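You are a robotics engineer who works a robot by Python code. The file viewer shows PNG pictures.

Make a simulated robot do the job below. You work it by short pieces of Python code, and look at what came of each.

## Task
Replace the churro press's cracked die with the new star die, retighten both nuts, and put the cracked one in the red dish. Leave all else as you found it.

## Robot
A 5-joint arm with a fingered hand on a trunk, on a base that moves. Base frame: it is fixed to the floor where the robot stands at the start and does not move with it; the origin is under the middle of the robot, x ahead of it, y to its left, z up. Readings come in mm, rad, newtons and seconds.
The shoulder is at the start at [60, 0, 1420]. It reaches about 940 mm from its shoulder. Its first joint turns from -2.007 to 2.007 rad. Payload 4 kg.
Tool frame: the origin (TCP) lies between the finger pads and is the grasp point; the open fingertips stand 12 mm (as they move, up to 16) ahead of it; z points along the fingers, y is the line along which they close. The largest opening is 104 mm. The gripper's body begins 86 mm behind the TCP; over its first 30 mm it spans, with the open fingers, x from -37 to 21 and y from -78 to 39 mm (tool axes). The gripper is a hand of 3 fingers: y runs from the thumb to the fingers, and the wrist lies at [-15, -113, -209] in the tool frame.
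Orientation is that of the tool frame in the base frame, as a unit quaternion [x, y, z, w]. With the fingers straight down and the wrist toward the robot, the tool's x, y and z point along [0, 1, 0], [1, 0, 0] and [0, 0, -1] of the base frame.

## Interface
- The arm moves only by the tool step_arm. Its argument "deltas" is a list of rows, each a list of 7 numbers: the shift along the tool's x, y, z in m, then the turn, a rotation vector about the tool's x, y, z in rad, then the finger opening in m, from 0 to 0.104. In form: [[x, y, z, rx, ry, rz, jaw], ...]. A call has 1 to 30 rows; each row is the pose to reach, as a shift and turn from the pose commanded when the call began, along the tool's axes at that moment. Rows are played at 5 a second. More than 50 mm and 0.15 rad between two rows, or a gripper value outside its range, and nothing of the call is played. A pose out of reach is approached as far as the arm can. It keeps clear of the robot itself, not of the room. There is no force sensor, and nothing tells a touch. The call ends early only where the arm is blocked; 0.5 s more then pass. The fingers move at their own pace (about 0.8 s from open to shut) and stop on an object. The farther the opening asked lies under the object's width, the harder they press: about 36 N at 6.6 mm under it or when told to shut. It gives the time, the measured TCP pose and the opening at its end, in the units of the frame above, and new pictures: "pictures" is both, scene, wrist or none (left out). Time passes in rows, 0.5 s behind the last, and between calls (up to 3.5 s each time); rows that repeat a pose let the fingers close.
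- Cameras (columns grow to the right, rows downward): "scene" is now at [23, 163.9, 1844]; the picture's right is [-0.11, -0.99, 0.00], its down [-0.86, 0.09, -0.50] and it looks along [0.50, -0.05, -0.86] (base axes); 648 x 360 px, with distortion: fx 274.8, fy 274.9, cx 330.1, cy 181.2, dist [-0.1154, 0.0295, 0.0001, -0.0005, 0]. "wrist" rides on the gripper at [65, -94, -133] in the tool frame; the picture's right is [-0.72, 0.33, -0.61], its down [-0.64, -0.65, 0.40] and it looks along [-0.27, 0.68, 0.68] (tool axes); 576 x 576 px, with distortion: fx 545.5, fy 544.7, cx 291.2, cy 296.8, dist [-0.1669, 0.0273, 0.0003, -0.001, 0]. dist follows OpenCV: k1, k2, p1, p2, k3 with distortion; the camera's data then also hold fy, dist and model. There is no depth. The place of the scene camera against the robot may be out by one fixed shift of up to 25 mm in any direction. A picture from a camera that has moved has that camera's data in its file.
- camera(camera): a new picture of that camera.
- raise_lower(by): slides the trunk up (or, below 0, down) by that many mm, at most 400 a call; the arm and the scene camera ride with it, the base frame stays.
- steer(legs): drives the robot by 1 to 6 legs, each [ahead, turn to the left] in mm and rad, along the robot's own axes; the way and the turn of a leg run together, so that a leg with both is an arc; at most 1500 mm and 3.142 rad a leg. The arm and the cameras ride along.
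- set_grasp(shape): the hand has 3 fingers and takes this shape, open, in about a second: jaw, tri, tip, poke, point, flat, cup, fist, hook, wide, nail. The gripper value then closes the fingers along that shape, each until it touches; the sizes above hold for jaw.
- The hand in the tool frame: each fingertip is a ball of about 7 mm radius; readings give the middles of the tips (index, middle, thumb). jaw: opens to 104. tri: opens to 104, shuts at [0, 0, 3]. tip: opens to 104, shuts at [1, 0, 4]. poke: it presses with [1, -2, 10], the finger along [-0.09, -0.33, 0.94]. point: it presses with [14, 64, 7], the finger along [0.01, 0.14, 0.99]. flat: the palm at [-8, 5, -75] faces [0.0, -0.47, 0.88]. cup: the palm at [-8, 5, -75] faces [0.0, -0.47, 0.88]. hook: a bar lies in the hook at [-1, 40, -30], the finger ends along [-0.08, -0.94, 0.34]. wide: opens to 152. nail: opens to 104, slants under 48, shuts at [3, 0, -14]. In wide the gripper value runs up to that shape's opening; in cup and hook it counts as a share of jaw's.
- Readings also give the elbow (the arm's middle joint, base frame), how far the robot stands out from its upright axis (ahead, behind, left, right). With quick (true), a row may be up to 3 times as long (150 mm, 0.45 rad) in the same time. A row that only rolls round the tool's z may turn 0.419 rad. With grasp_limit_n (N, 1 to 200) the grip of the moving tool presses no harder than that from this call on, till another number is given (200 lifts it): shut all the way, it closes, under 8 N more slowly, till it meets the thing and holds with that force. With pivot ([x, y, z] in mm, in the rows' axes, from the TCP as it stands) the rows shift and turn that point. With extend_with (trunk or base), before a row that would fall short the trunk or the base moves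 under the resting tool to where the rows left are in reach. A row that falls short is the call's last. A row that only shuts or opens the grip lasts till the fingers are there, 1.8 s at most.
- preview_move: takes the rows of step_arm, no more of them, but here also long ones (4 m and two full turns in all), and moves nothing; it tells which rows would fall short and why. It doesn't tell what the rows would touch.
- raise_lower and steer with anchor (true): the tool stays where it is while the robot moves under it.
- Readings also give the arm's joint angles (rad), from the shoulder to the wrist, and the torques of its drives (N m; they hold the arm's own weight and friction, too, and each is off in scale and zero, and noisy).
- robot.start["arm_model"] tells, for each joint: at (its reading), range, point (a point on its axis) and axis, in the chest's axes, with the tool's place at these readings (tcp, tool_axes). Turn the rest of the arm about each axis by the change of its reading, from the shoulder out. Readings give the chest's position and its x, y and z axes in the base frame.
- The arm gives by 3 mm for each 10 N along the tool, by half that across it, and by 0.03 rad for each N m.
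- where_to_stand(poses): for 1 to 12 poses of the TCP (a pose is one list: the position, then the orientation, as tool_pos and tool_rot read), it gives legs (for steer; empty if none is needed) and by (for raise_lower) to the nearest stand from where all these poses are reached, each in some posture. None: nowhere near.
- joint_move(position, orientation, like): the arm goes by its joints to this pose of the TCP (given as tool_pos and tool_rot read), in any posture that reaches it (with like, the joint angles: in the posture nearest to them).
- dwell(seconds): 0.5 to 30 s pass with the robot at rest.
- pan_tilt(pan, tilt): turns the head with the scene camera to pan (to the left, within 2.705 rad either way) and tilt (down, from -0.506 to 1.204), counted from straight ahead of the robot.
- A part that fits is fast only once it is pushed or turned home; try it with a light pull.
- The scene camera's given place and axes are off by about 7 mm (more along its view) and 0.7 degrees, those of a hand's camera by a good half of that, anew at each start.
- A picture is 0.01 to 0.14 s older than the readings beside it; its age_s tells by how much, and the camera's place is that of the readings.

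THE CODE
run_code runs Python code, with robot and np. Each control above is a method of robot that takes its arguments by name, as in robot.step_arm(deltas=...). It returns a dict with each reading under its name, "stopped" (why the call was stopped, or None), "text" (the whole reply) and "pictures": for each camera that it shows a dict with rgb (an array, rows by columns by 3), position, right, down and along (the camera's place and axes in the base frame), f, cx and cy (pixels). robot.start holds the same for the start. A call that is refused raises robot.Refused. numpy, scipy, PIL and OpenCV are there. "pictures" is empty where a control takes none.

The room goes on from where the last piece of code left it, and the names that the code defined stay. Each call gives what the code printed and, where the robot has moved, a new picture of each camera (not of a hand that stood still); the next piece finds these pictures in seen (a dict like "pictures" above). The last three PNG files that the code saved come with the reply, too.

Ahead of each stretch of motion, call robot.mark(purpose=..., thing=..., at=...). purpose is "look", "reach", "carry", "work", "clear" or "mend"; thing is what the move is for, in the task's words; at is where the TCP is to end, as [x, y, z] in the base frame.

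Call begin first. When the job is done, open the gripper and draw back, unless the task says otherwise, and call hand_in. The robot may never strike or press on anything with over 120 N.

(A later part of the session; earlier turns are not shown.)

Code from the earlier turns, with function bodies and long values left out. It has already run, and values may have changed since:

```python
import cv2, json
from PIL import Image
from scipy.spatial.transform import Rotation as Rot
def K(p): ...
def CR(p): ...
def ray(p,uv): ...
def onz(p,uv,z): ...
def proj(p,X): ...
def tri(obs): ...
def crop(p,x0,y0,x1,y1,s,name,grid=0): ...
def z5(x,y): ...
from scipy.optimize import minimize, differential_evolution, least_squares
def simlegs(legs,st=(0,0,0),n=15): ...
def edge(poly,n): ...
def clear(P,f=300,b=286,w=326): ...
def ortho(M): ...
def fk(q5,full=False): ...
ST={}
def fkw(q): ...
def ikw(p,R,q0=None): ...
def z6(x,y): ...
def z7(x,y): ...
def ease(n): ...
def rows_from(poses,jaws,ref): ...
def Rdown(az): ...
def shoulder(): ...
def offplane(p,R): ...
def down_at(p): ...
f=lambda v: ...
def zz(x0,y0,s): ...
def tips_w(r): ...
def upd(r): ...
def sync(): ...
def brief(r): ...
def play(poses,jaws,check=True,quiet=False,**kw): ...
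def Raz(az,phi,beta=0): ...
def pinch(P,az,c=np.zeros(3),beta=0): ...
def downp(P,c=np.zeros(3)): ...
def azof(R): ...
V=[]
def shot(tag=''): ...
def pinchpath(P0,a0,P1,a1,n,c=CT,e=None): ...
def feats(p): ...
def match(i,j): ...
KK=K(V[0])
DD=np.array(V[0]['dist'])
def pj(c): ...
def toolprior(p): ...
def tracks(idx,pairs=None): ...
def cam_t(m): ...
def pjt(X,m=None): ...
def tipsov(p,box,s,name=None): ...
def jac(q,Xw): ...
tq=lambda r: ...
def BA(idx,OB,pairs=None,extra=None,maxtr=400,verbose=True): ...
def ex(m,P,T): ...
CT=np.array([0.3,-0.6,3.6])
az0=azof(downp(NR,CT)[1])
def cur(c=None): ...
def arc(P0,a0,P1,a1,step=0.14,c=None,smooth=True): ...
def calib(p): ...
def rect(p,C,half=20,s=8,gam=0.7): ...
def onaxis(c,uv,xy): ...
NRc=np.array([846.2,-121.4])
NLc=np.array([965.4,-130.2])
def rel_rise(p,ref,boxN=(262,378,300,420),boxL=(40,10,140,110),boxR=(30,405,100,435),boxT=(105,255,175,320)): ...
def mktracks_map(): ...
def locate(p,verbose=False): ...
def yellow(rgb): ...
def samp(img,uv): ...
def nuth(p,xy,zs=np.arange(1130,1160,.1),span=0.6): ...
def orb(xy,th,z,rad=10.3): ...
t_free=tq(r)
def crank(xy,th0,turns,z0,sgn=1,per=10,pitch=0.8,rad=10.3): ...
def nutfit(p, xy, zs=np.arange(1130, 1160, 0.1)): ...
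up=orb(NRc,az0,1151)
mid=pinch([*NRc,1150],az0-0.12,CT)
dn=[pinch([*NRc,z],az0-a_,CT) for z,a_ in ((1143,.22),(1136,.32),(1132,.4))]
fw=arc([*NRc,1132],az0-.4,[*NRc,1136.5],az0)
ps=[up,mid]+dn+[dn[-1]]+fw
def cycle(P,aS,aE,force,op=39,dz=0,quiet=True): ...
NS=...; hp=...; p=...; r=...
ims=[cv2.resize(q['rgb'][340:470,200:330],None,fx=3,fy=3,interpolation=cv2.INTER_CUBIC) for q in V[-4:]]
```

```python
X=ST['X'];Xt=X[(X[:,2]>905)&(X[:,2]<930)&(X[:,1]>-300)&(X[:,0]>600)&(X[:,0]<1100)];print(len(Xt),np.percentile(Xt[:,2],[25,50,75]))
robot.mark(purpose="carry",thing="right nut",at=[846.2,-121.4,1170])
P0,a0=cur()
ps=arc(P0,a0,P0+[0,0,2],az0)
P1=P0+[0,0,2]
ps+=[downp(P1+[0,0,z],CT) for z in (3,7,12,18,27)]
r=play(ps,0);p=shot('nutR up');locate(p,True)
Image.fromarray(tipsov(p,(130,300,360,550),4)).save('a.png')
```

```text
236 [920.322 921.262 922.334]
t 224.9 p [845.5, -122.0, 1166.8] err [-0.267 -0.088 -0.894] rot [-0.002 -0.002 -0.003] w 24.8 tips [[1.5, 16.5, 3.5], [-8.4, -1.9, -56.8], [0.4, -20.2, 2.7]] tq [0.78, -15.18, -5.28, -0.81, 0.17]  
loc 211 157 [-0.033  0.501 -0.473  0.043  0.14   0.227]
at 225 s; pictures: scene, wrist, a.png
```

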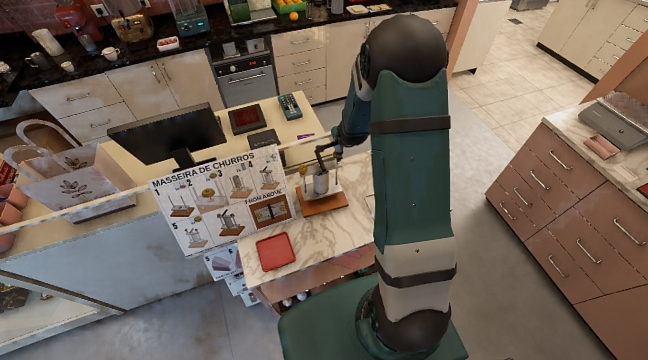

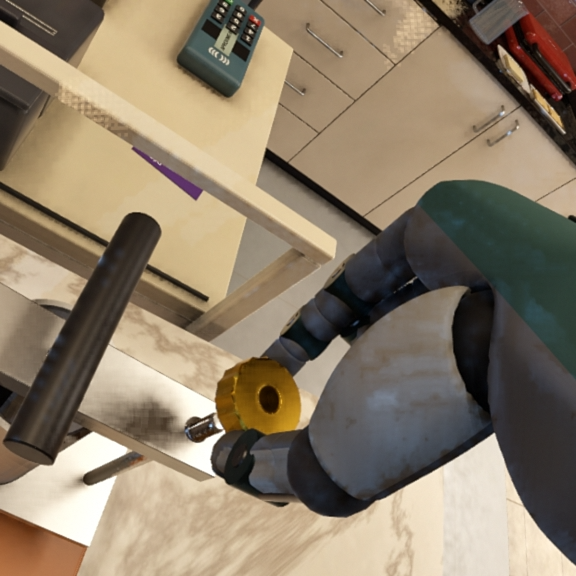

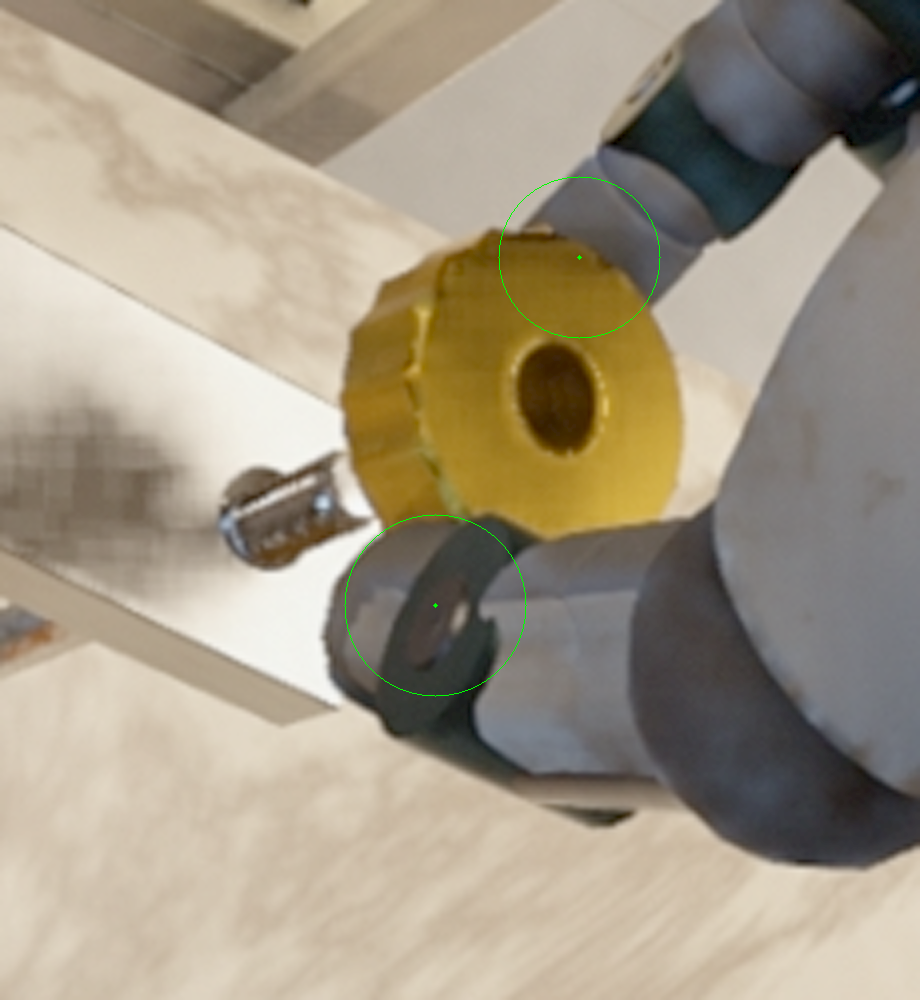

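```python
def curve(W,rad=35):
    W=[np.array(w,float) for w in W];out=[W[0]]
    for i in range(1,len(W)-1):
        a_,b_,c_=W[i-1:i+2];la=np.linalg.norm(a_-b_);lc=np.linalg.norm(c_-b_)
        ri=rad[i-1] if not np.isscalar(rad) else rad
        p0=b_+(a_-b_)/la*min(ri,la*(1 if i==1 else .5));p2=b_+(c_-b_)/lc*min(ri,lc*(1 if i==len(W)-2 else .5))
        out+=[(1-t)**2*p0+2*t*(1-t)*b_+t*t*p2 for t in np.linspace(0,1,12)]
    out.append(W[-1]);return np.array(out)
def timed(C,vmax=38,v0=10,v1=6,acc=10):
    L=np.r_[0,np.cumsum(np.linalg.norm(np.diff(C,axis=0),axis=1))];T=L[-1]
    s_=np.linspace(0,T,400);v=np.minimum(vmax,np.minimum(np.sqrt(v0**2+2*acc*s_),np.sqrt(v1**2+2*acc*(T-s_))))
    t=np.r_[0,np.cumsum(np.diff(s_)/((v[1:]+v[:-1])/2))];n=max(1,int(np.ceil(t[-1])))
    u=np.interp(np.arange(1,n+1)/n*t[-1],t,s_);return np.array([np.interp(u,L,C[:,k]) for k in range(3)]).T,u/T
def dpath(W,c=None,rad=35,**kw):
    c=CT if c is None else c
    P,_=timed(curve([cur(c)[0]]+list(W),rad),**kw);return [downp(p_,c) for p_ in P]
TZ=921.2
PR_=np.array([840,25.])
robot.mark(purpose="carry",thing="right nut",at=[840,25,934])
r=play(dpath([[842,25,1150],[*PR_,TZ+9.3+6]],rad=90),0);p=shot('nutR over table');locate(p,True);t_free=tq(r)
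```

```text
t 227.8 p [838.8, 23.9, 941.3] err [-0.717 -0.635  1.2  ] rot [ 0.002 -0.    -0.001] w 23.2 tips [[-0.2, 17.2, 4.3], [-9.4, -2.2, -57.7], [-0.5, -22.2, 2.9]] tq [0.75, -16.3, 0.9, -0.8, 0.2]  
loc 5 2 [ 0.589 -0.249 -0.111 -0.242  0.153  0.433]
at 228 s; pictures: scene, wrist
```

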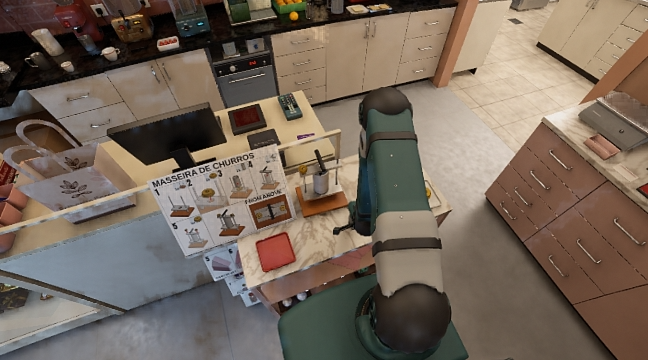

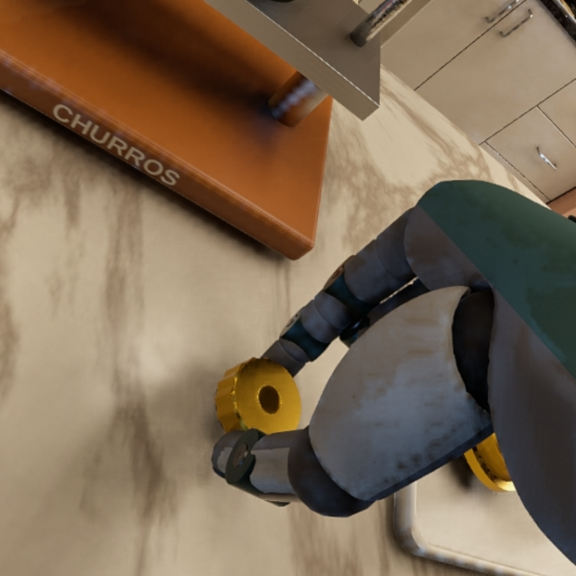

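```python
SGT=np.array([.5,.6,.5,.13,.08])
def force(t0,c=None):
    c=CT if c is None else c
    J=jac(ST['q'],ST['p']+ST['R']@c);A_=np.vstack([-J/SGT[:,None],np.eye(3)/15]);return np.linalg.lstsq(A_,np.r_[(tq(ST['r'])-t0)/SGT,0,0,0],rcond=None)[0]
def touchdown(steps,t0,jaw=0,thr=2.5,c=None):
    for d in steps:
        p0,R0=ST['cmd'];n=max(1,int(np.ceil(d/4)))
        r=play([(p0-[0,0,d*(i+1)/n],R0) for i in range(n)],jaw,quiet=True);F=force(t0,c)
        print('cmd z %.1f meas %.1f'%(ST['cmd'][0][2],ST['p'][2]),'F',F,'w',r['width'])
        if F[2]>thr: return True
    return False
touchdown([6,2,2,2],t_free);p=shot('nutR down')
```

```text
cmd z 934.1 meas 932.8 F [0.134 1.604 3.434] w 21.6
at 229 s; pictures: scene, wrist
```

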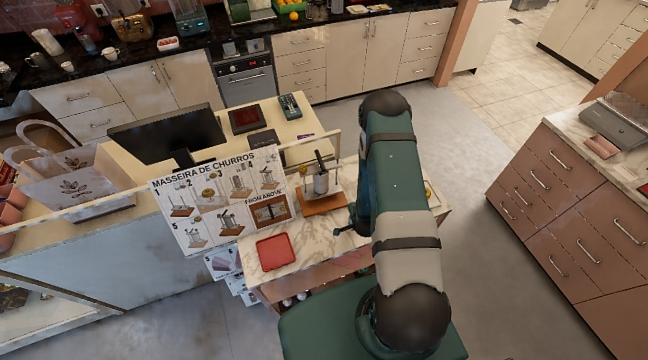

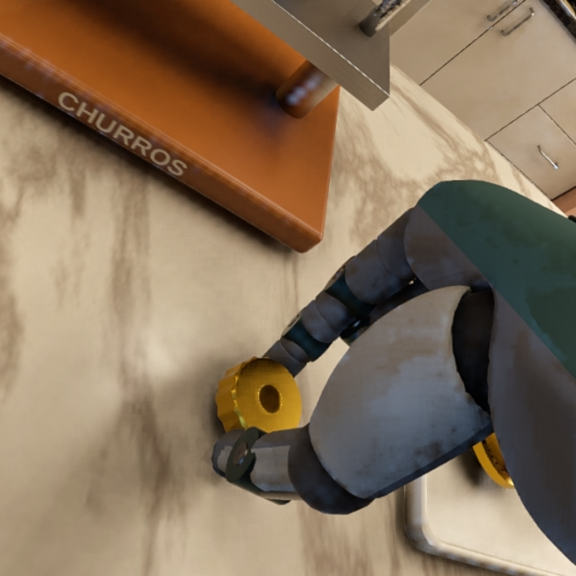

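```python
robot.mark(purpose="clear",thing="right nut",at=[840,25,975])
ST['nutR_pose']=ST['cmd']
P0,a0=cur()
r=play([ST['cmd']]+[downp(P0+[0,0,z],CT) for z in (6,18,36)],42);p=shot('nutR left');locate(p,True)
azL=azof(downp([*NLc,1129],CT)[1]);print(azL)
robot.mark(purpose="reach",thing="left nut",at=[965.4,-130.2,1160])
r=play(dpath([[900,20,1200],[965,-95,1205],[*NLc,1158]],rad=[90,40],v0=20),42);p=shot('nutL above');locate(p,True)
ims=[rect(p,[*NLc,1134.7],half=24,s=12)]
for im in ims: cv2.circle(im,(288,288),14*12,(0,255,0),1);cv2.circle(im,(288,288),4*12,(0,255,0),1)
Image.fromarray(np.hstack(ims+[V[-2]['rgb']])).save('a.png')
```

```text
t 230.8 p [838.2, 24.7, 970.7] err [-1.317  0.165  0.6  ] rot [ 0.002 -0.    -0.001] w 39.7 tips [[0.1, 28.2, 4.4], [-9.4, -3.5, -48.0], [0.0, -28.5, 3.2]] tq [0.7, -14.85, 0.37, -0.73, 0.2]  
loc 15 6 [ 0.206 -0.521  0.506 -0.488  0.179  0.324]
-1.5838626009237395
t 233.9 p [963.1, -131.0, 1161.1] err [-1.992 -0.204 -0.5  ] rot [ 0.002 -0.    -0.003] w 39.7 tips [[0.1, 28.2, 4.4], [-9.4, -3.5, -48.0], [0.0, -28.5, 3.2]] tq [0.44, -15.63, -4.38, -0.73, 0.23]  
loc 67 44 [-0.141  0.419 -0.265  0.435  0.07   0.612]
at 234 s; pictures: scene, wrist, a.png
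```

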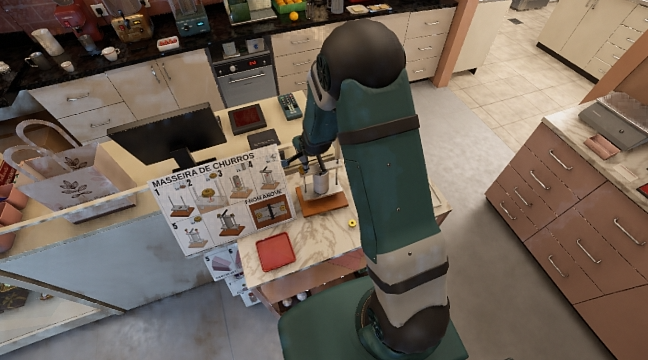

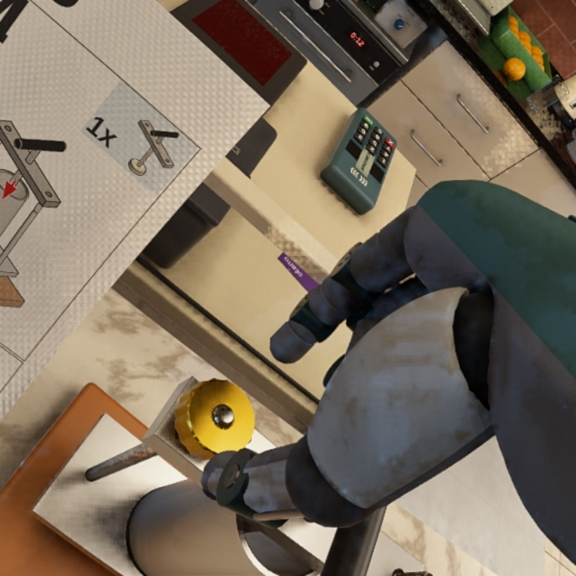

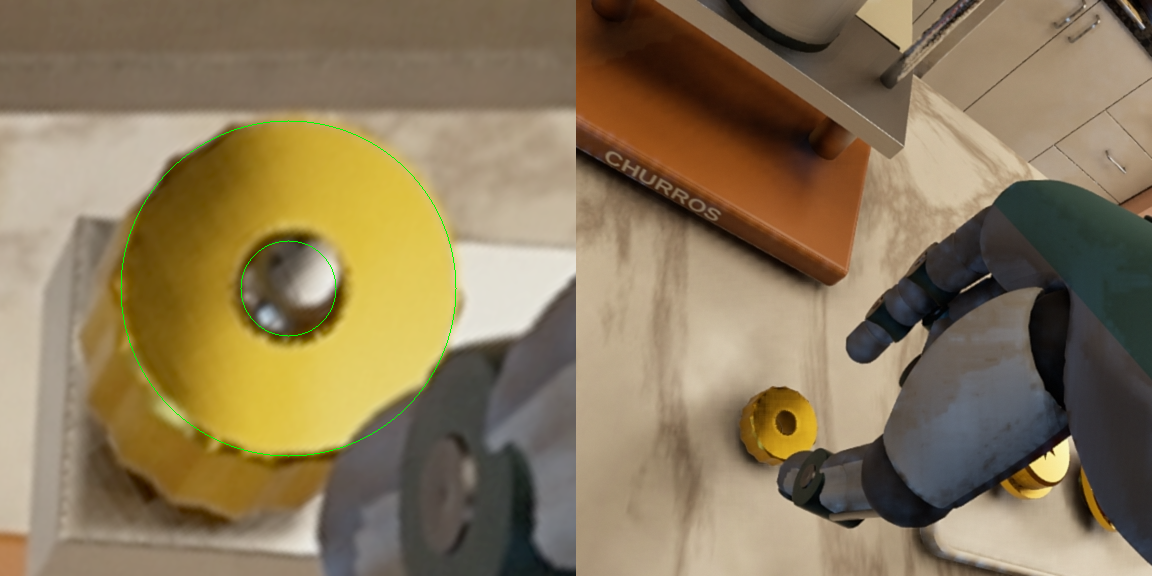

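```python
crop(V[-1],0,40,220,320,4,'b.png')
p0,R0=ST['cmd'];ST['cmd']=(p0+[-1.3,-0.3,-0.3],Rot.from_rotvec([.0005,-.0005,-.003]).as_matrix()@R0)
NLc=np.array([965.2,-130.4])
robot.mark(purpose="reach",thing="left nut",at=[965.2,-130.4,1132])
P0,a0=cur()
ps=[pinch([*NLc,z],azL-a_,CT) for z,a_ in ((1151,.09),(1143,.19),(1136,.29),(1131,.36),(1128.7,.38))]
r=play(ps,40);shot('nutL open')
robot.mark(purpose="work",thing="left nut",at=[965.2,-130.4,1132])
fw=arc([*NLc,1128.7],azL-.38,[*NLc,1129],azL+.3)
r=play([ps[-1]]+fw,0,grasp_limit_n=28);p=shot('nutL')
```

```text
t 235.1 p [963.5, -130.0, 1133.4] err [-0.284  0.463  1.323] rot [ 0.001 -0.    -0.003] w 39.2 tips [[0.1, 28.2, 4.4], [-9.4, -3.5, -48.0], [0.4, -28.2, 2.5]] tq [0.94, -15.42, -3.61, -0.8, 0.17]  
t 238.3 p [967.7, -132.5, 1132.2] err [ 1.879 -1.658 -0.382] rot [-0.005 -0.004 -0.002] w 16.1 tips [[0.8, 15.2, 3.9], [-7.8, -2.2, -58.6], [-5.1, -20.2, 1.4]] tq [1.94, -14.97, -2.82, -0.06, 0.06]
at 238 s; pictures: scene, wrist, b.png
```

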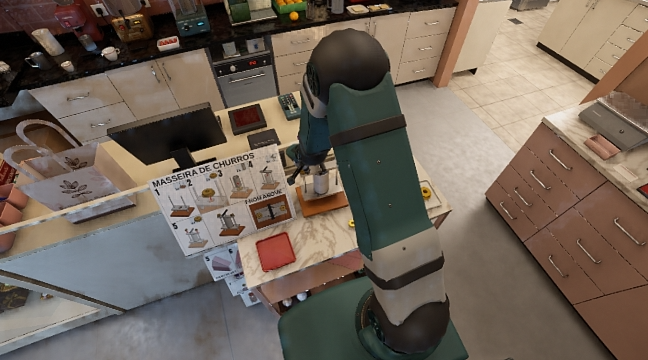

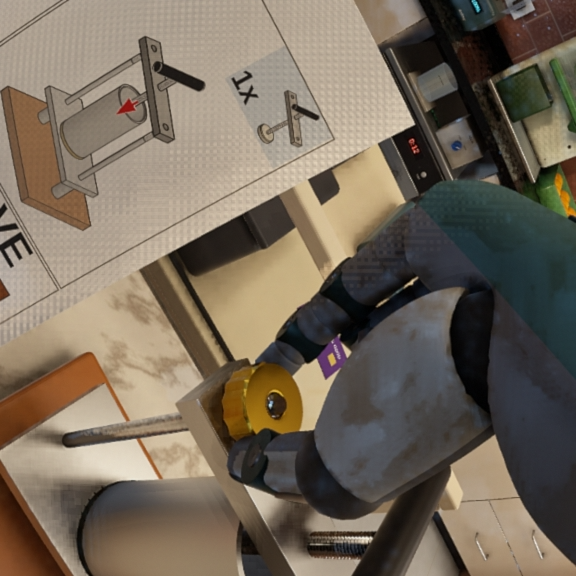

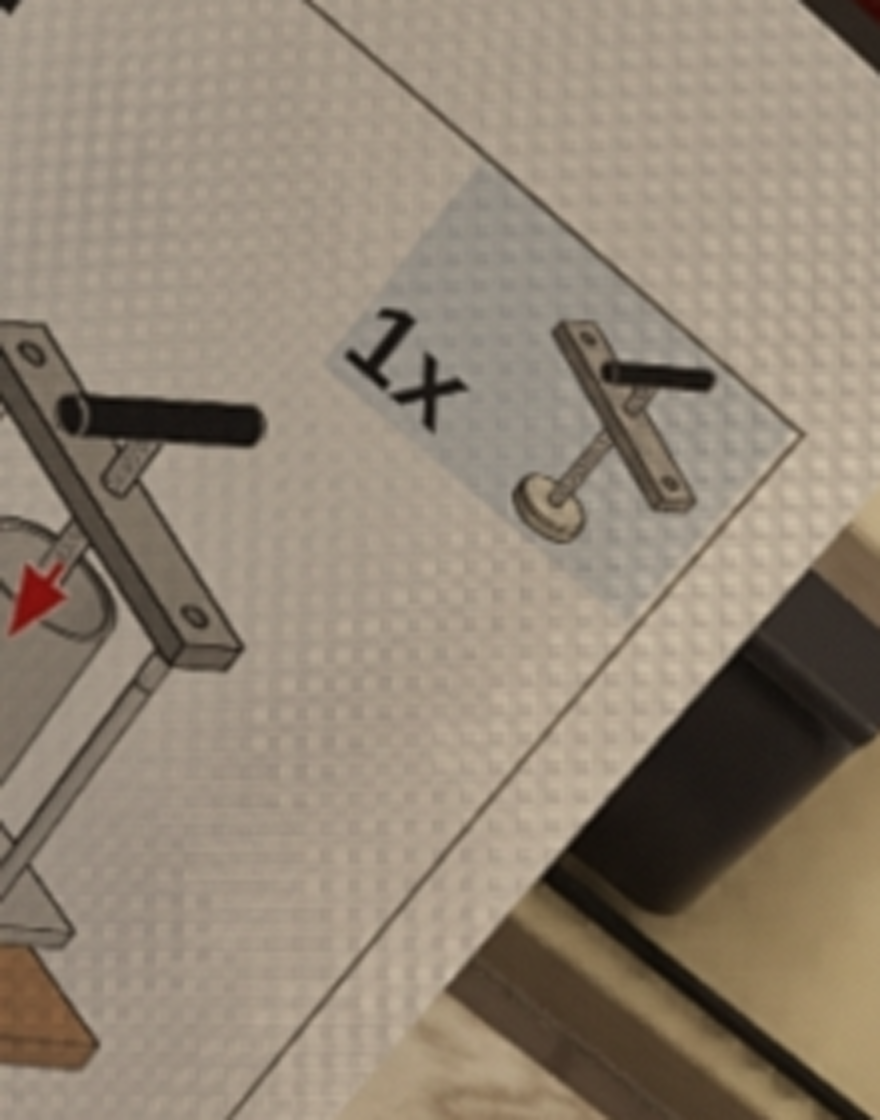

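```python
P0,a0=cur()
r=play(arc(P0,a0,[*NLc,1129.2],azL+.76),0,grasp_limit_n=10);p=shot('L0');iL0=len(V)-1
NSL=1
for k in range(2):
    r=cycle([*NLc,1129.0+0.17*NSL],azL-0.4,azL+0.76,10,dz=0.3,quiet=False);p=shot('L');NSL+=1
```

```text
t 240.0 p [967.3, -130.1, 1133.1] err [ 0.215 -0.627  0.9  ] rot [-0.006  0.002  0.001] w 17.6 tips [[1.1, 16.7, 5.1], [-7.8, -2.2, -58.6], [0.4, -20.6, 2.8]] tq [1.54, -14.48, -1.22, -0.36, 0.1]  
t 246.0 p [967.1, -129.6, 1132.9] err [ 0.015 -0.127  0.43 ] rot [-0.003  0.001  0.002] w 25.5 tips [[0.1, 17.8, 3.7], [-9.6, -2.9, -58.3], [0.8, -20.1, 2.6]] tq [0.63, -15.45, -3.22, -0.85, 0.12]  
t 251.4 p [967.0, -129.8, 1132.8] err [-0.085 -0.327  0.16 ] rot [-0.003  0.001  0.002] w 23.8 tips [[0.1, 17.8, 3.7], [-8.0, -1.7, -59.1], [-0.1, -19.5, 3.0]] tq [0.84, -15.04, -2.79, -0.71, 0.13]
at 251 s; pictures: scene, wrist
```

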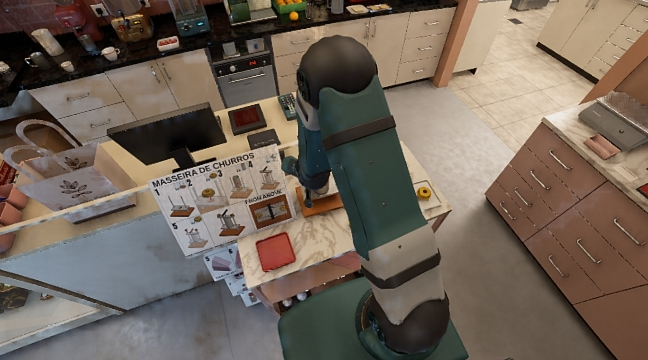

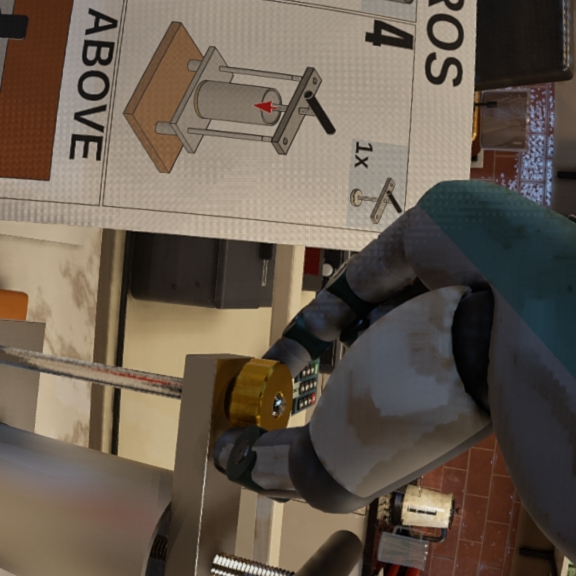

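```python
def tshift(p,ref,box,m=22):
    x0,y0,x1,y1=box;g=lambda q:cv2.cvtColor(q['rgb'],cv2.COLOR_RGB2GRAY).astype(np.float32)
    T=g(ref)[y0:y1,x0:x1];X0=max(0,x0-m);Y0=max(0,y0-m);I=g(p)[Y0:y1+m,X0:x1+m]
    res=cv2.matchTemplate(I,T,cv2.TM_CCOEFF_NORMED);res=cv2.resize(res,None,fx=10,fy=10,interpolation=cv2.INTER_CUBIC);_,mx,_,l=cv2.minMaxLoc(res)
    return np.array([(l[0]+.5)/10-.5+X0-x0,(l[1]+.5)/10-.5+Y0-y0])
def redge(p):
    Y=yellow(p['rgb'])[380:415,270:305];Y=cv2.resize(Y,None,fx=10,fy=1,interpolation=cv2.INTER_LINEAR)
    e=[np.where(row>0.45)[0] for row in Y];e=np.array([x[np.r_[np.diff(x)>1,True].argmax()] if len(x) else 0 for x in e]);return 270+np.percentile(e,75)/10
refL=V[iL0+1]
def riseL(p): return round((redge(p)-tshift(p,refL,(170,340,205,385))[0]-redge(refL))/2.95+0.3,2)
print([riseL(q) for q in V[iL0:]])
for k in range(18):
    r=cycle([*NLc,1129.0+0.17*NSL],azL-0.4,azL+0.76,10,dz=0.3);p=shot('L');NSL+=1
    print(NSL,riseL(p),r['width'],tq(r),(ST['p']-ST['cmd'][0]))
ims=[cv2.resize(q['rgb'][330:470,170:320],None,fx=3,fy=3,interpolation=cv2.INTER_CUBIC) for q in (refL,V[-9],V[-1])]
Image.fromarray(np.hstack(ims)).save('a.png')
```

```text
[np.float64(0.1), np.float64(0.28), np.float64(0.38)]
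4 0.67 23.7 [ -1.21 -13.88  -1.05  -0.31   0.26] [-0.185 -1.227 -0.21 ]
5 0.76 22.8 [  0.85 -15.53  -3.25  -0.92   0.11] [ 0.815 -0.327  0.42 ]
6 0.89 26.0 [  0.16 -15.46  -2.68  -0.84   0.14] [ 0.415 -0.327  0.45 ]
7 1.08 24.0 [  0.72 -15.05  -2.33  -0.65   0.12] [ 0.315 -0.527  0.08 ]
8 1.16 24.6 [  2.   -15.35  -2.22  -0.71   0.14] [ 0.115  0.873 -0.39 ]
9 1.33 26.0 [  1.26 -14.39  -1.69  -0.34   0.15] [ 1.815 -1.227 -1.16 ]
10 1.57 23.0 [  0.41 -14.56  -2.64  -0.85   0.21] [ 0.315 -0.927 -0.83 ]
11 1.81 20.6 [  0.96 -15.14  -2.71  -0.72   0.09] [-0.085 -0.427 -1.6  ]
12 1.88 21.0 [  0.69 -15.11  -2.59  -0.5    0.2 ] [ 0.215 -0.727 -0.77 ]
13 1.98 21.3 [  0.24 -15.36  -1.96  -0.47   0.23] [ 0.215 -0.427 -0.44 ]
14 2.15 25.0 [  0.78 -14.88  -2.79  -0.62   0.23] [-0.285 -0.627 -1.01 ]
15 2.49 25.7 [  0.41 -15.14  -2.73  -0.83   0.18] [ 1.315 -0.527 -0.88 ]
16 2.3 23.4 [  1.54 -14.5   -1.33  -0.33   0.17] [ 0.915 -0.027 -1.45 ]
17 2.62 22.3 [  0.83 -14.87  -2.54  -0.77   0.13] [ 1.215 -0.427 -1.22 ]
18 2.94 25.8 [  0.47 -16.04  -3.25  -0.85   0.19] [ 1.415 -0.127 -1.09 ]
19 3.01 22.8 [ -1.14 -13.31  -0.87  -0.1    0.32] [0.015 0.873 0.14 ]
20 3.13 23.6 [  0.38 -16.2   -2.82  -0.82   0.12] [ 1.215 -0.527 -2.53 ]
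21 3.42 25.2 [  0.7  -14.67  -2.4   -0.52   0.22] [-0.985 -0.627 -0.1  ]
at 356 s; pictures: scene, wrist, a.png
```

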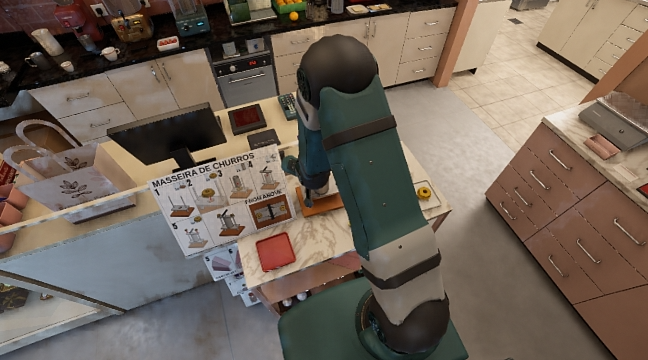

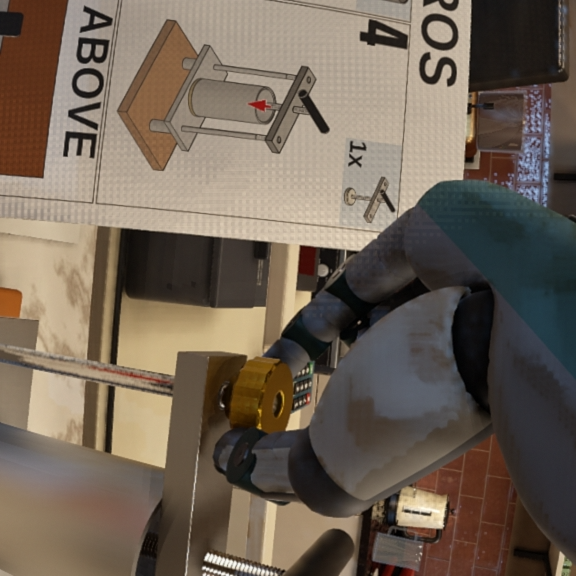

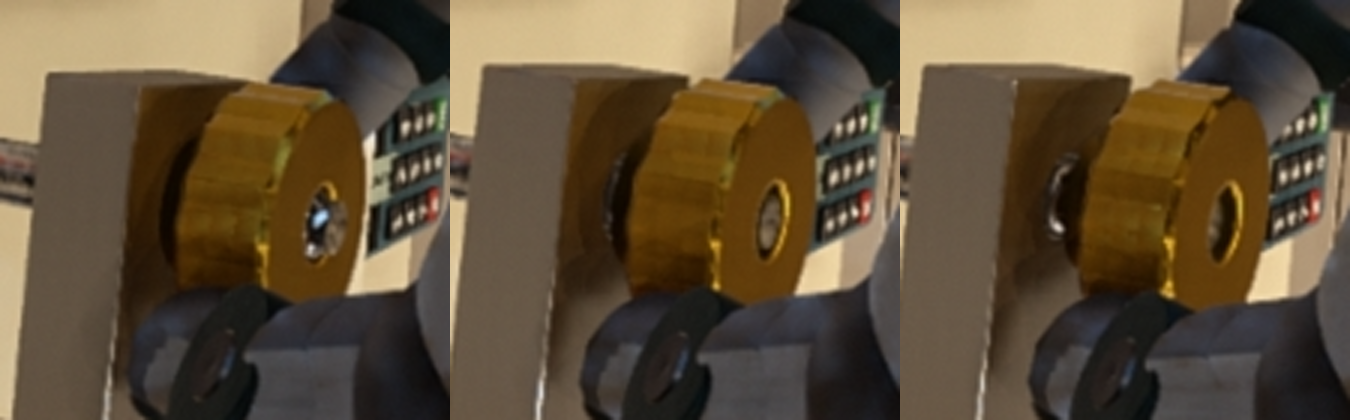

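```python
hp=3.4
for k in range(12):
    r=cycle([*NLc,1128.8+hp],azL-0.4,azL+0.76,10,dz=0.3 if hp<3.9 else 2.6);p=shot('L');NSL+=1
    h=riseL(p);print(NSL,h,r['width'],tq(r),(ST['p']-ST['cmd'][0]))
    if h>hp+0.9: break
    hp=0.5*(hp+.16)+0.5*h
ims=[cv2.resize(q['rgb'][330:470,170:320],None,fx=3,fy=3,interpolation=cv2.INTER_CUBIC) for q in V[-3:]]
Image.fromarray(np.hstack(ims)).save('a.png')
```

```text
22 3.61 25.6 [  0.75 -15.2   -2.56  -0.66   0.18] [ 0.615 -0.027 -1.6  ]
23 4.18 25.3 [  0.31 -13.09  -1.07   0.11   0.3 ] [ 0.015 -1.727 -0.485]
24 3.86 21.5 [  1.48 -16.52  -2.95  -1.02   0.06] [-0.384  1.073 -2.062]
25 3.94 25.7 [  0.5  -15.58  -2.61  -0.77   0.11] [-0.685  0.273 -1.291]
26 4.23 22.5 [  0.38 -15.85  -2.77  -0.74   0.12] [-1.785 -0.127 -0.645]
27 4.76 23.5 [  0.9  -14.69  -1.3   -0.4    0.15] [ 0.215  0.773 -1.117]
28 6.4 23.9 [  1.61 -15.68  -3.49  -1.03   0.09] [ 0.115  0.173 -0.069]
at 397 s; pictures: scene, wrist, a.png
```

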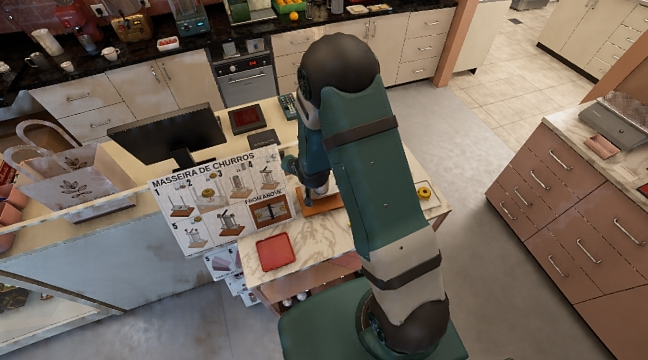

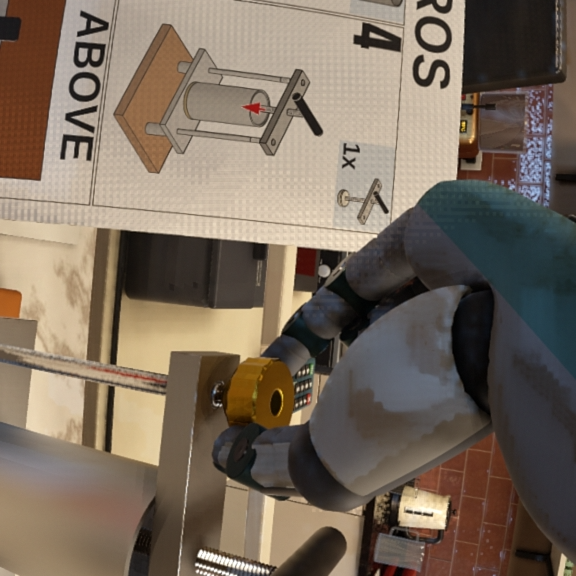

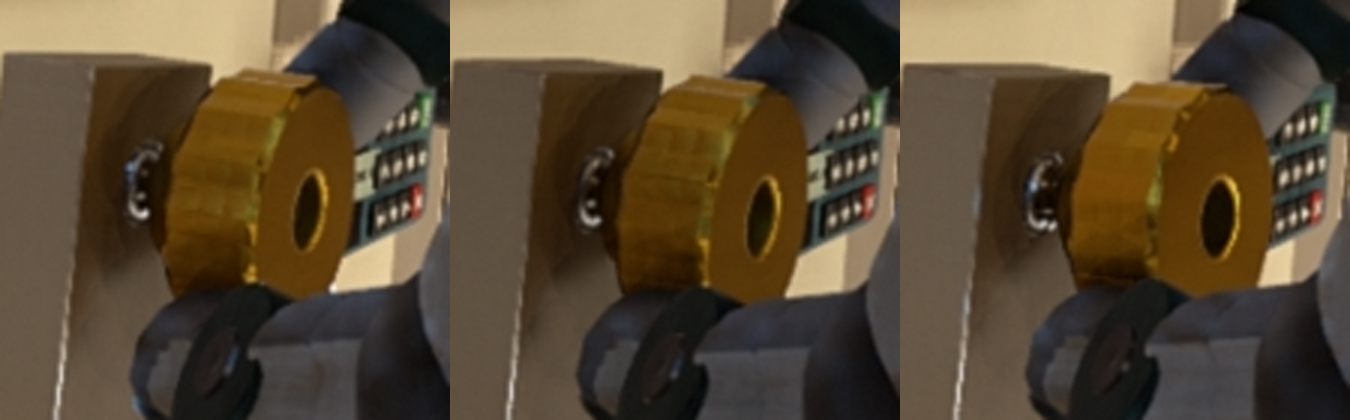

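```python
robot.mark(purpose="carry",thing="left nut",at=[965.2,-130.4,1170])
P0,a0=cur()
ps=arc(P0,a0,P0+[0,0,2],azL)
P1=P0+[0,0,2]
ps+=[downp(P1+[0,0,z],CT) for z in (3,7,12,18,27)]
r=play(ps,0);p=shot('nutL up');locate(p,True)
Image.fromarray(tipsov(p,(130,300,360,550),4)).save('a.png')
```

```text
t 401.3 p [964.8, -131.4, 1167.4] err [-0.092 -0.404 -1.169] rot [0.    0.002 0.001] w 23.7 tips [[0.2, 19.0, 3.9], [-9.1, -2.4, -59.0], [1.1, -19.4, 3.8]] tq [0.43, -15.84, -4.74, -0.82, 0.23]  
loc 60 38 [-0.017  0.03  -0.198 -0.151 -0.158  0.586]
at 401 s; pictures: scene, wrist, a.png
```

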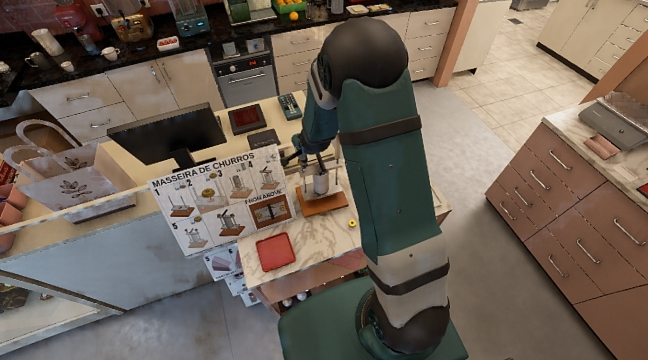

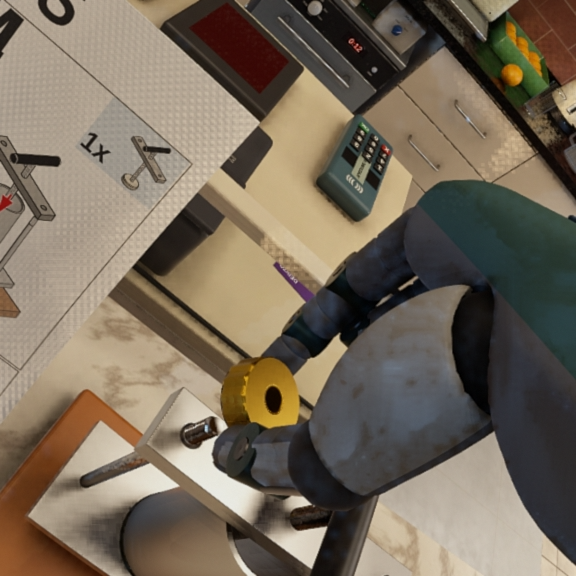

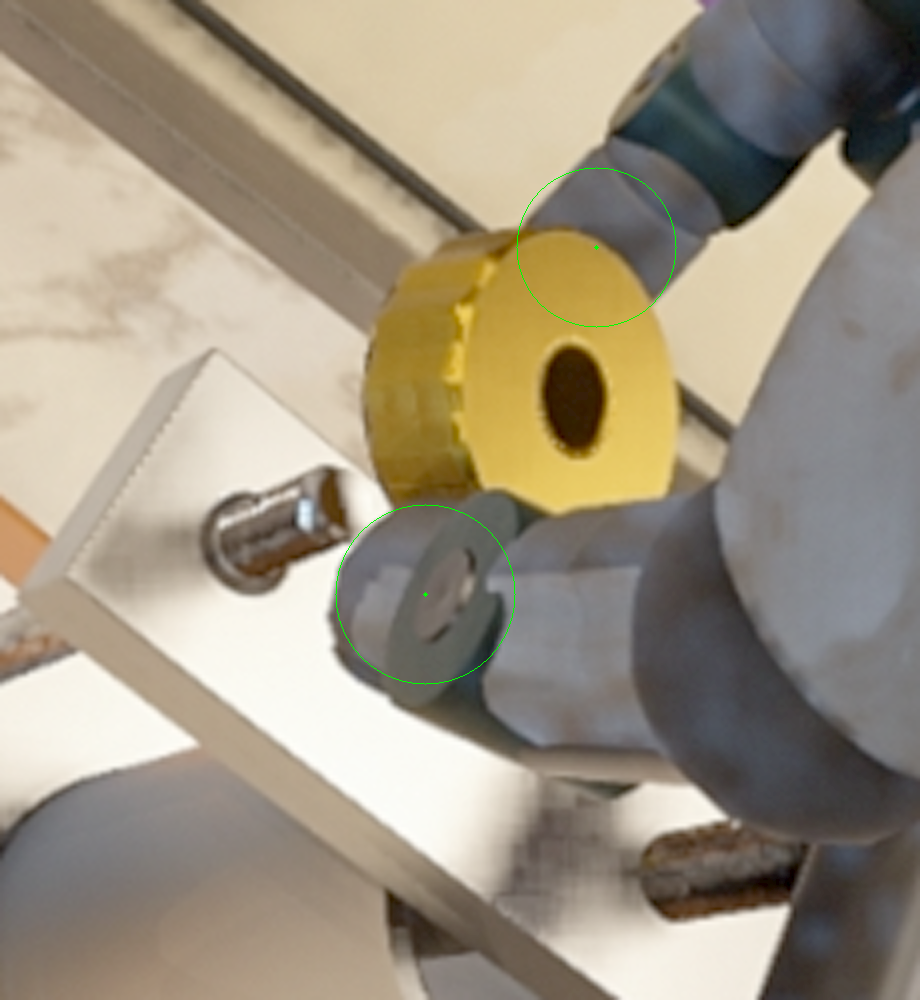

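```python
def tray_(uv):
    c,R=cam_t(ST['m']);n=cv2.undistortPointsIter(np.array([uv],float),KK,DD,None,None,(3,50,1e-9))[0];d=np.c_[n,np.ones(len(n))]@R.T;return c,d/np.linalg.norm(d,axis=1)[:,None]
def circfit(uv,rad,c0,n0=(0,0),fixy=None):
    o,d=tray_(uv)
    def f(x):
        n=np.array([x[3],x[4],-1]);n/=np.linalg.norm(n);t=((x[:3]-o)@n)/(d@n);e=np.linalg.norm(o+d*t[:,None]-x[:3],axis=1)-rad
        return np.r_[e/.15,(x[:3]-c0)/[3,1,3],(x[3:]-n0)/.5]
    s_=least_squares(f,np.r_[c0,n0]);return s_.x,np.abs(s_.fun[:len(uv)]).max()*.15
a=zz(130,300,4)
print(circfit([a(*u) for u in [(555,230),(610,258),(660,330),(678,420),(668,490),(500,262),(470,340),(466,420),(480,480)]],13.6,np.array([0,-.6,-3.])))
print(circfit([a(*u) for u in [(530,232),(600,258),(660,330),(682,420),(668,500),(455,275),(424,350),(428,430),(460,500)]],13.6,np.array([0,-.6,-3.])))
```

```text
(array([ 0.495, -0.52 , -3.358, -0.057, -0.083]), np.float64(0.02486482430184888))
(array([ 0.508, -0.541, -3.208, -0.042, -0.044]), np.float64(0.025377352616824316))
at 401 s; pictures: none, as the robot has not moved
```

```python
def tray_(uv):
    c,R=cam_t(ST['m']);n=cv2.undistortPointsIter(np.array(uv,float).reshape(-1,1,2),KK,DD,None,None,(3,50,1e-9)).reshape(-1,2);d=np.c_[n,np.ones(len(n))]@R.T;return c,d/np.linalg.norm(d,axis=1)[:,None]
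print(circfit([a(*u) for u in [(555,230),(610,258),(660,330),(678,420),(668,490),(500,262),(470,340),(466,420),(480,480)]],13.6,np.array([0,-.6,-3.])))
print(circfit([a(*u) for u in [(530,232),(600,258),(660,330),(682,420),(668,500),(455,275),(424,350),(428,430),(460,500)]],13.6,np.array([0,-.6,-3.])))
```

```text
(array([ 0.25 , -2.049, -5.35 , -0.285,  0.009]), np.float64(0.3828588219137483))
(array([ 1.255, -2.054, -4.055, -0.083, -0.044]), np.float64(0.2735292521004862))
at 401 s; pictures: none, as the robot has not moved
```

```python
PL_=np.array([1000,25.])
robot.mark(purpose="carry",thing="left nut",at=[1000,25,934])
P,u=timed(curve([cur()[0],[1000,25,1160],[*PL_,TZ+8+5]],90))
ps=[pinch(p_,azof(downp(p_,CT)[1])+0.33*min(1,t*1.3),CT) for p_,t in zip(P,u)];print(ST['phi'])
r=play(ps,0);t_free=tq(r);shot('nutL over table')
touchdown([4.5,1.5,1.5,1.5],t_free);p=shot('nutL down')
```

```text
-0.22785462037383958
t 404.0 p [1000.4, 24.6, 935.6] err [-0.315 -0.053 -2.175] rot [-0.    -0.001  0.002] w 23.7 tips [[0.2, 19.0, 3.9], [-9.1, -2.4, -59.0], [1.1, -19.4, 3.8]] tq [0.83, -15.94, 1.43, -0.81, 0.2]  
cmd z 933.3 meas 933.2 F [-0.584 -1.48   2.936] w 23.7
at 405 s; pictures: scene, wrist
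```

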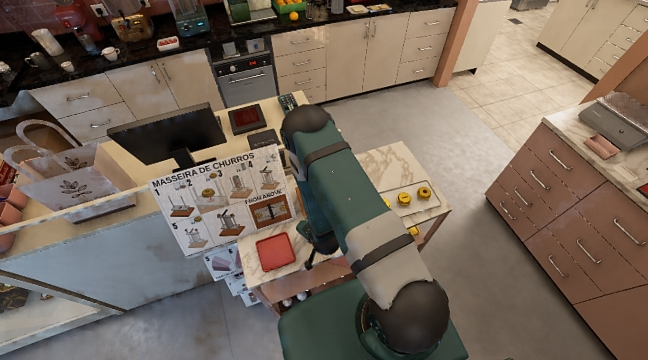

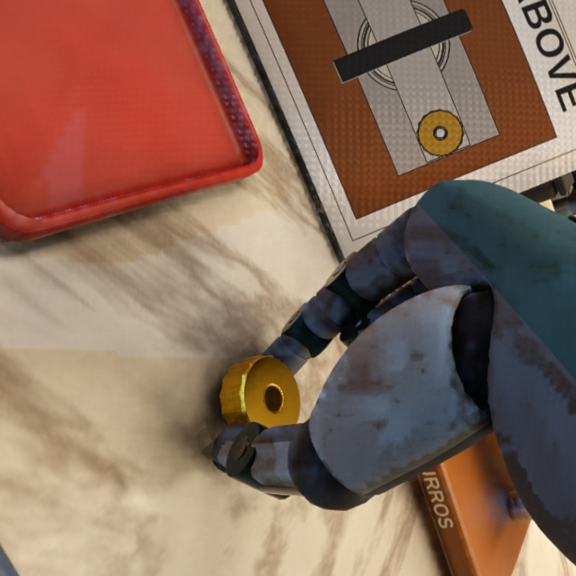

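```python
robot.mark(purpose="clear",thing="left nut",at=[1000,25,975])
P0,a0=cur();aD=azof(downp(P0,CT)[1])
r=play([ST['cmd']]+[pinch(P0+[0,0,z],a0+(aD-a0)*t,CT) for z,t in ((6,0),(18,.25),(36,.6))],42);p=shot('nutL left')
PC=np.array([905.7,-125.9]);azT=-1.648
print(azof(downp([*PC,1155],CT)[1]))
robot.mark(purpose="reach",thing="crossbar with T-handle",at=[905.7,-125.9,1195])
P0,a0=cur()
P,u=timed(curve([P0,[960,20,1215],[908,-95,1225],[*PC,1190]],[90,35]),v0=20)
d0=a0-aD;d1=azT-azof(downp([*PC,1190],CT)[1])
ps=[pinch(p_,azof(downp(p_,CT)[1])+d0*max(0,1-t*4)+d1*t,CT) for p_,t in zip(P,u)]
r=play(ps,list(np.minimum(104,42+u*110)));p=shot('T above');locate(p,True)
def ov(p,pts,s=2,box=(0,0,576,576),col=(0,255,0)):
    x0,y0,x1,y1=box;im=cv2.resize(np.ascontiguousarray(p['rgb'][y0:y1,x0:x1]),None,fx=s,fy=s,interpolation=cv2.INTER_CUBIC);im=(255*(im/255.)**0.7).astype(np.uint8)
    for u in proj(calib(p),pts): 
        if np.abs(u).max()<2000: cv2.circle(im,(int((u[0]-x0+.5)*s),int((u[1]-y0+.5)*s)),1,col,-1)
    return im
def ring(C,rad,n=(0,0,1),k=40):
    n=np.array(n,float);n/=np.linalg.norm(n);e=np.cross(n,[0.3,1,0.1] if abs(n[2])>.5 else [0,0,1]);e/=np.linalg.norm(e);f=np.cross(n,e);t=np.linspace(0,2*np.pi,k,endpoint=False)[:,None]
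    return np.array(C,float)+rad*(np.cos(t)*e+np.sin(t)*f)
dT=np.array([np.cos(azT),np.sin(azT),0])
pts=np.vstack([ring(np.r_[PC,1154.9]+s_*45*dT,7.3,dT) for s_ in (1,-1)]+[ring(np.r_[c_,1136.5],3) for c_ in (NRc,NLc)])
Image.fromarray(ov(p,pts)).save('a.png');Image.fromarray(V[-2]['rgb']).save('b.png')
```

```text
t 406.8 p [1001.0, 23.0, 967.2] err [ 0.858 -1.417 -2.112] rot [-0.001  0.002  0.001] w 41.7 tips [[0.1, 27.5, 3.9], [-8.7, -3.3, -46.6], [0.2, -29.0, 2.6]] tq [1.02, -14.65, 0.5, -0.63, 0.15]  
-1.6967822194234798
t 409.9 p [904.0, -127.9, 1192.0] err [-1.476 -1.416 -1.608] rot [-0.003  0.    -0.003] w 104.1 tips [[-0.7, 57.9, 1.4], [-8.7, -3.3, -46.6], [-0.1, -59.4, 1.9]] tq [1.1, -14.45, -5.13, -0.73, 0.16]  
loc 145 102 [ 0.771  0.458  0.022  0.224 -0.345  0.381]
at 410 s; pictures: scene, wrist, a.png, b.png
```

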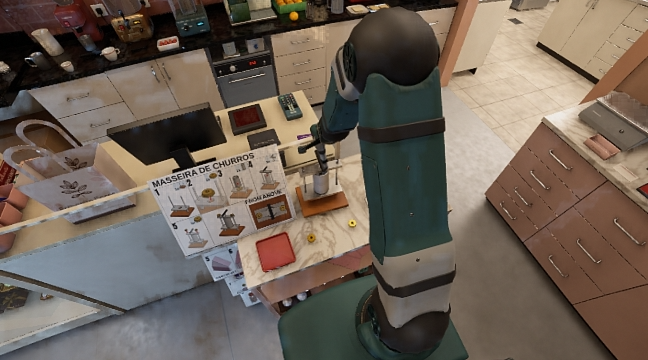

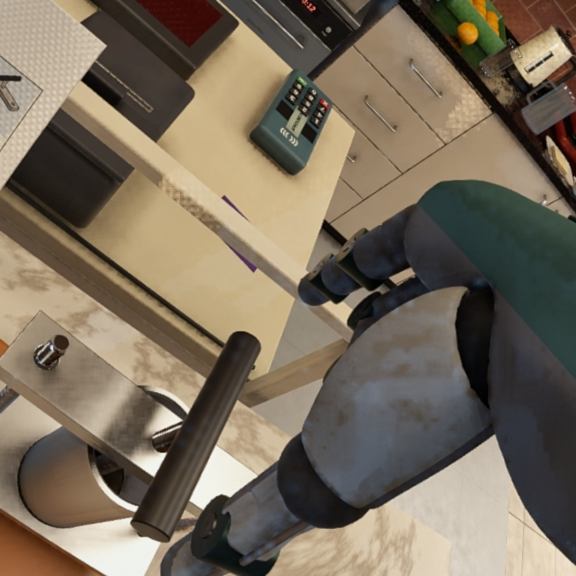

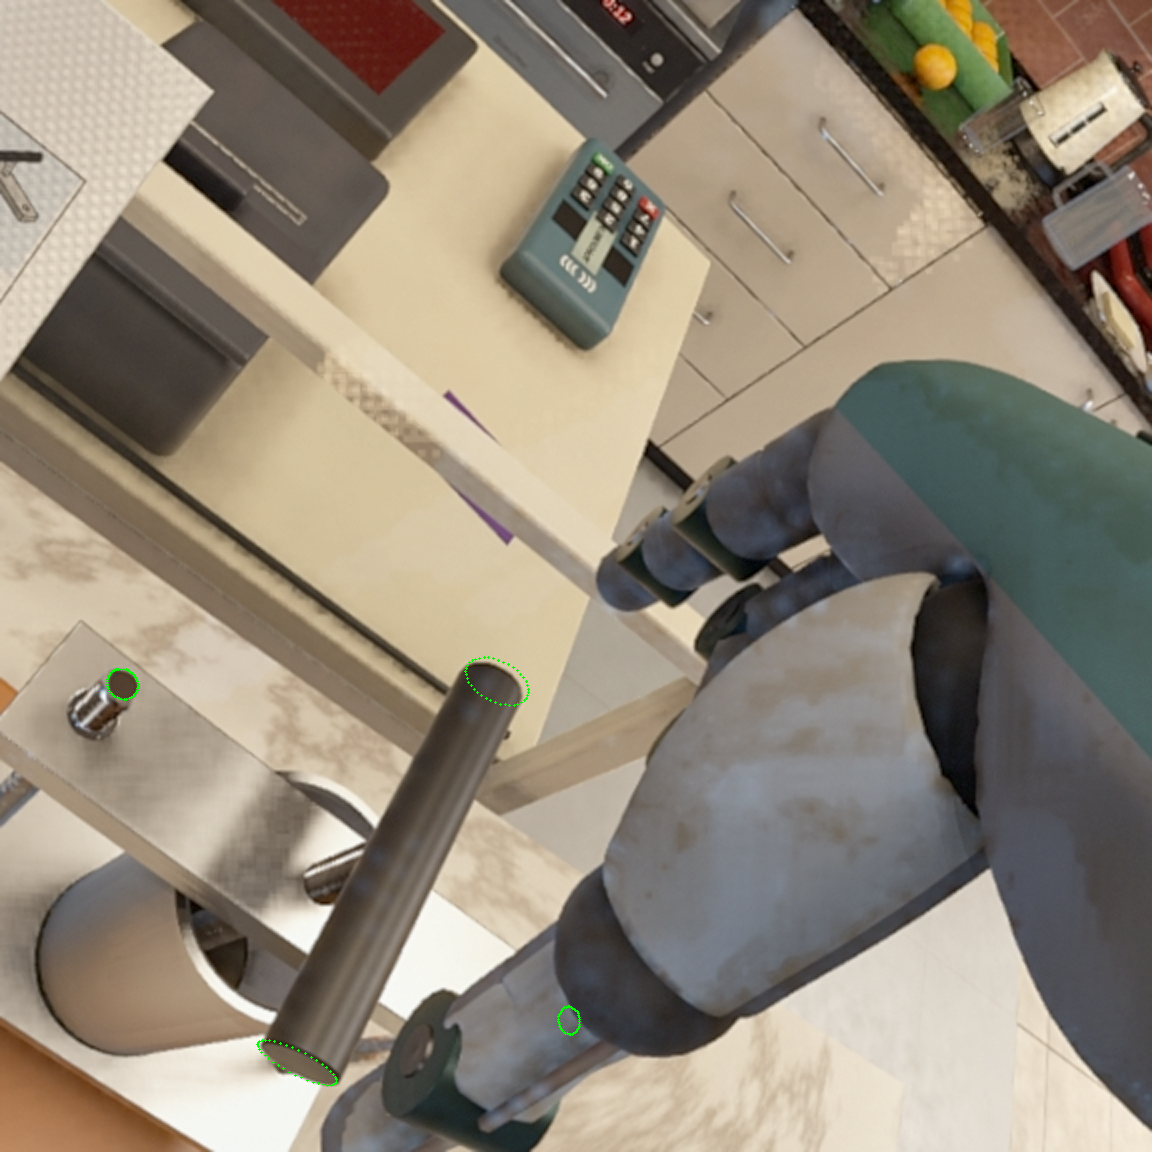

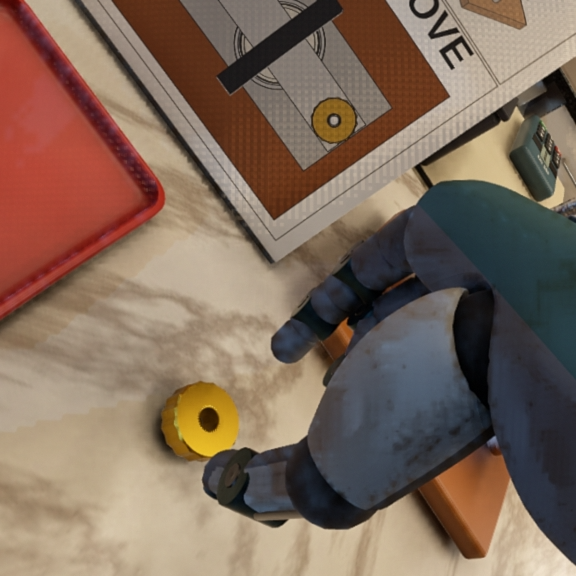

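```python
def onx(uv,x):
    o,d=tray_([uv]);d=d[0];return o+d*(x-o[0])/d[0]
for x in (2,5,8): print('thumb IP',onx((209,525),x),'thumb MP',onx((310,490),x-10))
for x in (6,9,12): print('idx DIP',onx((321,265),x),'PIP',onx((349,243),x+3))
im=tipsov(V[-1],(140,200,420,576),3);Image.fromarray(im).save('a.png')
```

```text
thumb IP [  2.    -47.793  -3.802] thumb MP [ -8.    -34.93  -30.195]
thumb IP [  5.    -50.145 -10.288] thumb MP [ -5.    -37.485 -34.73 ]
thumb IP [  8.    -52.496 -16.774] thumb MP [ -2.    -40.041 -39.266]
idx DIP [ 6.    61.204 -7.266] PIP [  9.     55.909 -28.487]
idx DIP [  9.     53.234 -14.011] PIP [ 12.     47.797 -34.469]
idx DIP [ 12.     45.263 -20.757] PIP [ 15.     39.686 -40.451]
at 410 s; pictures: a.png
```

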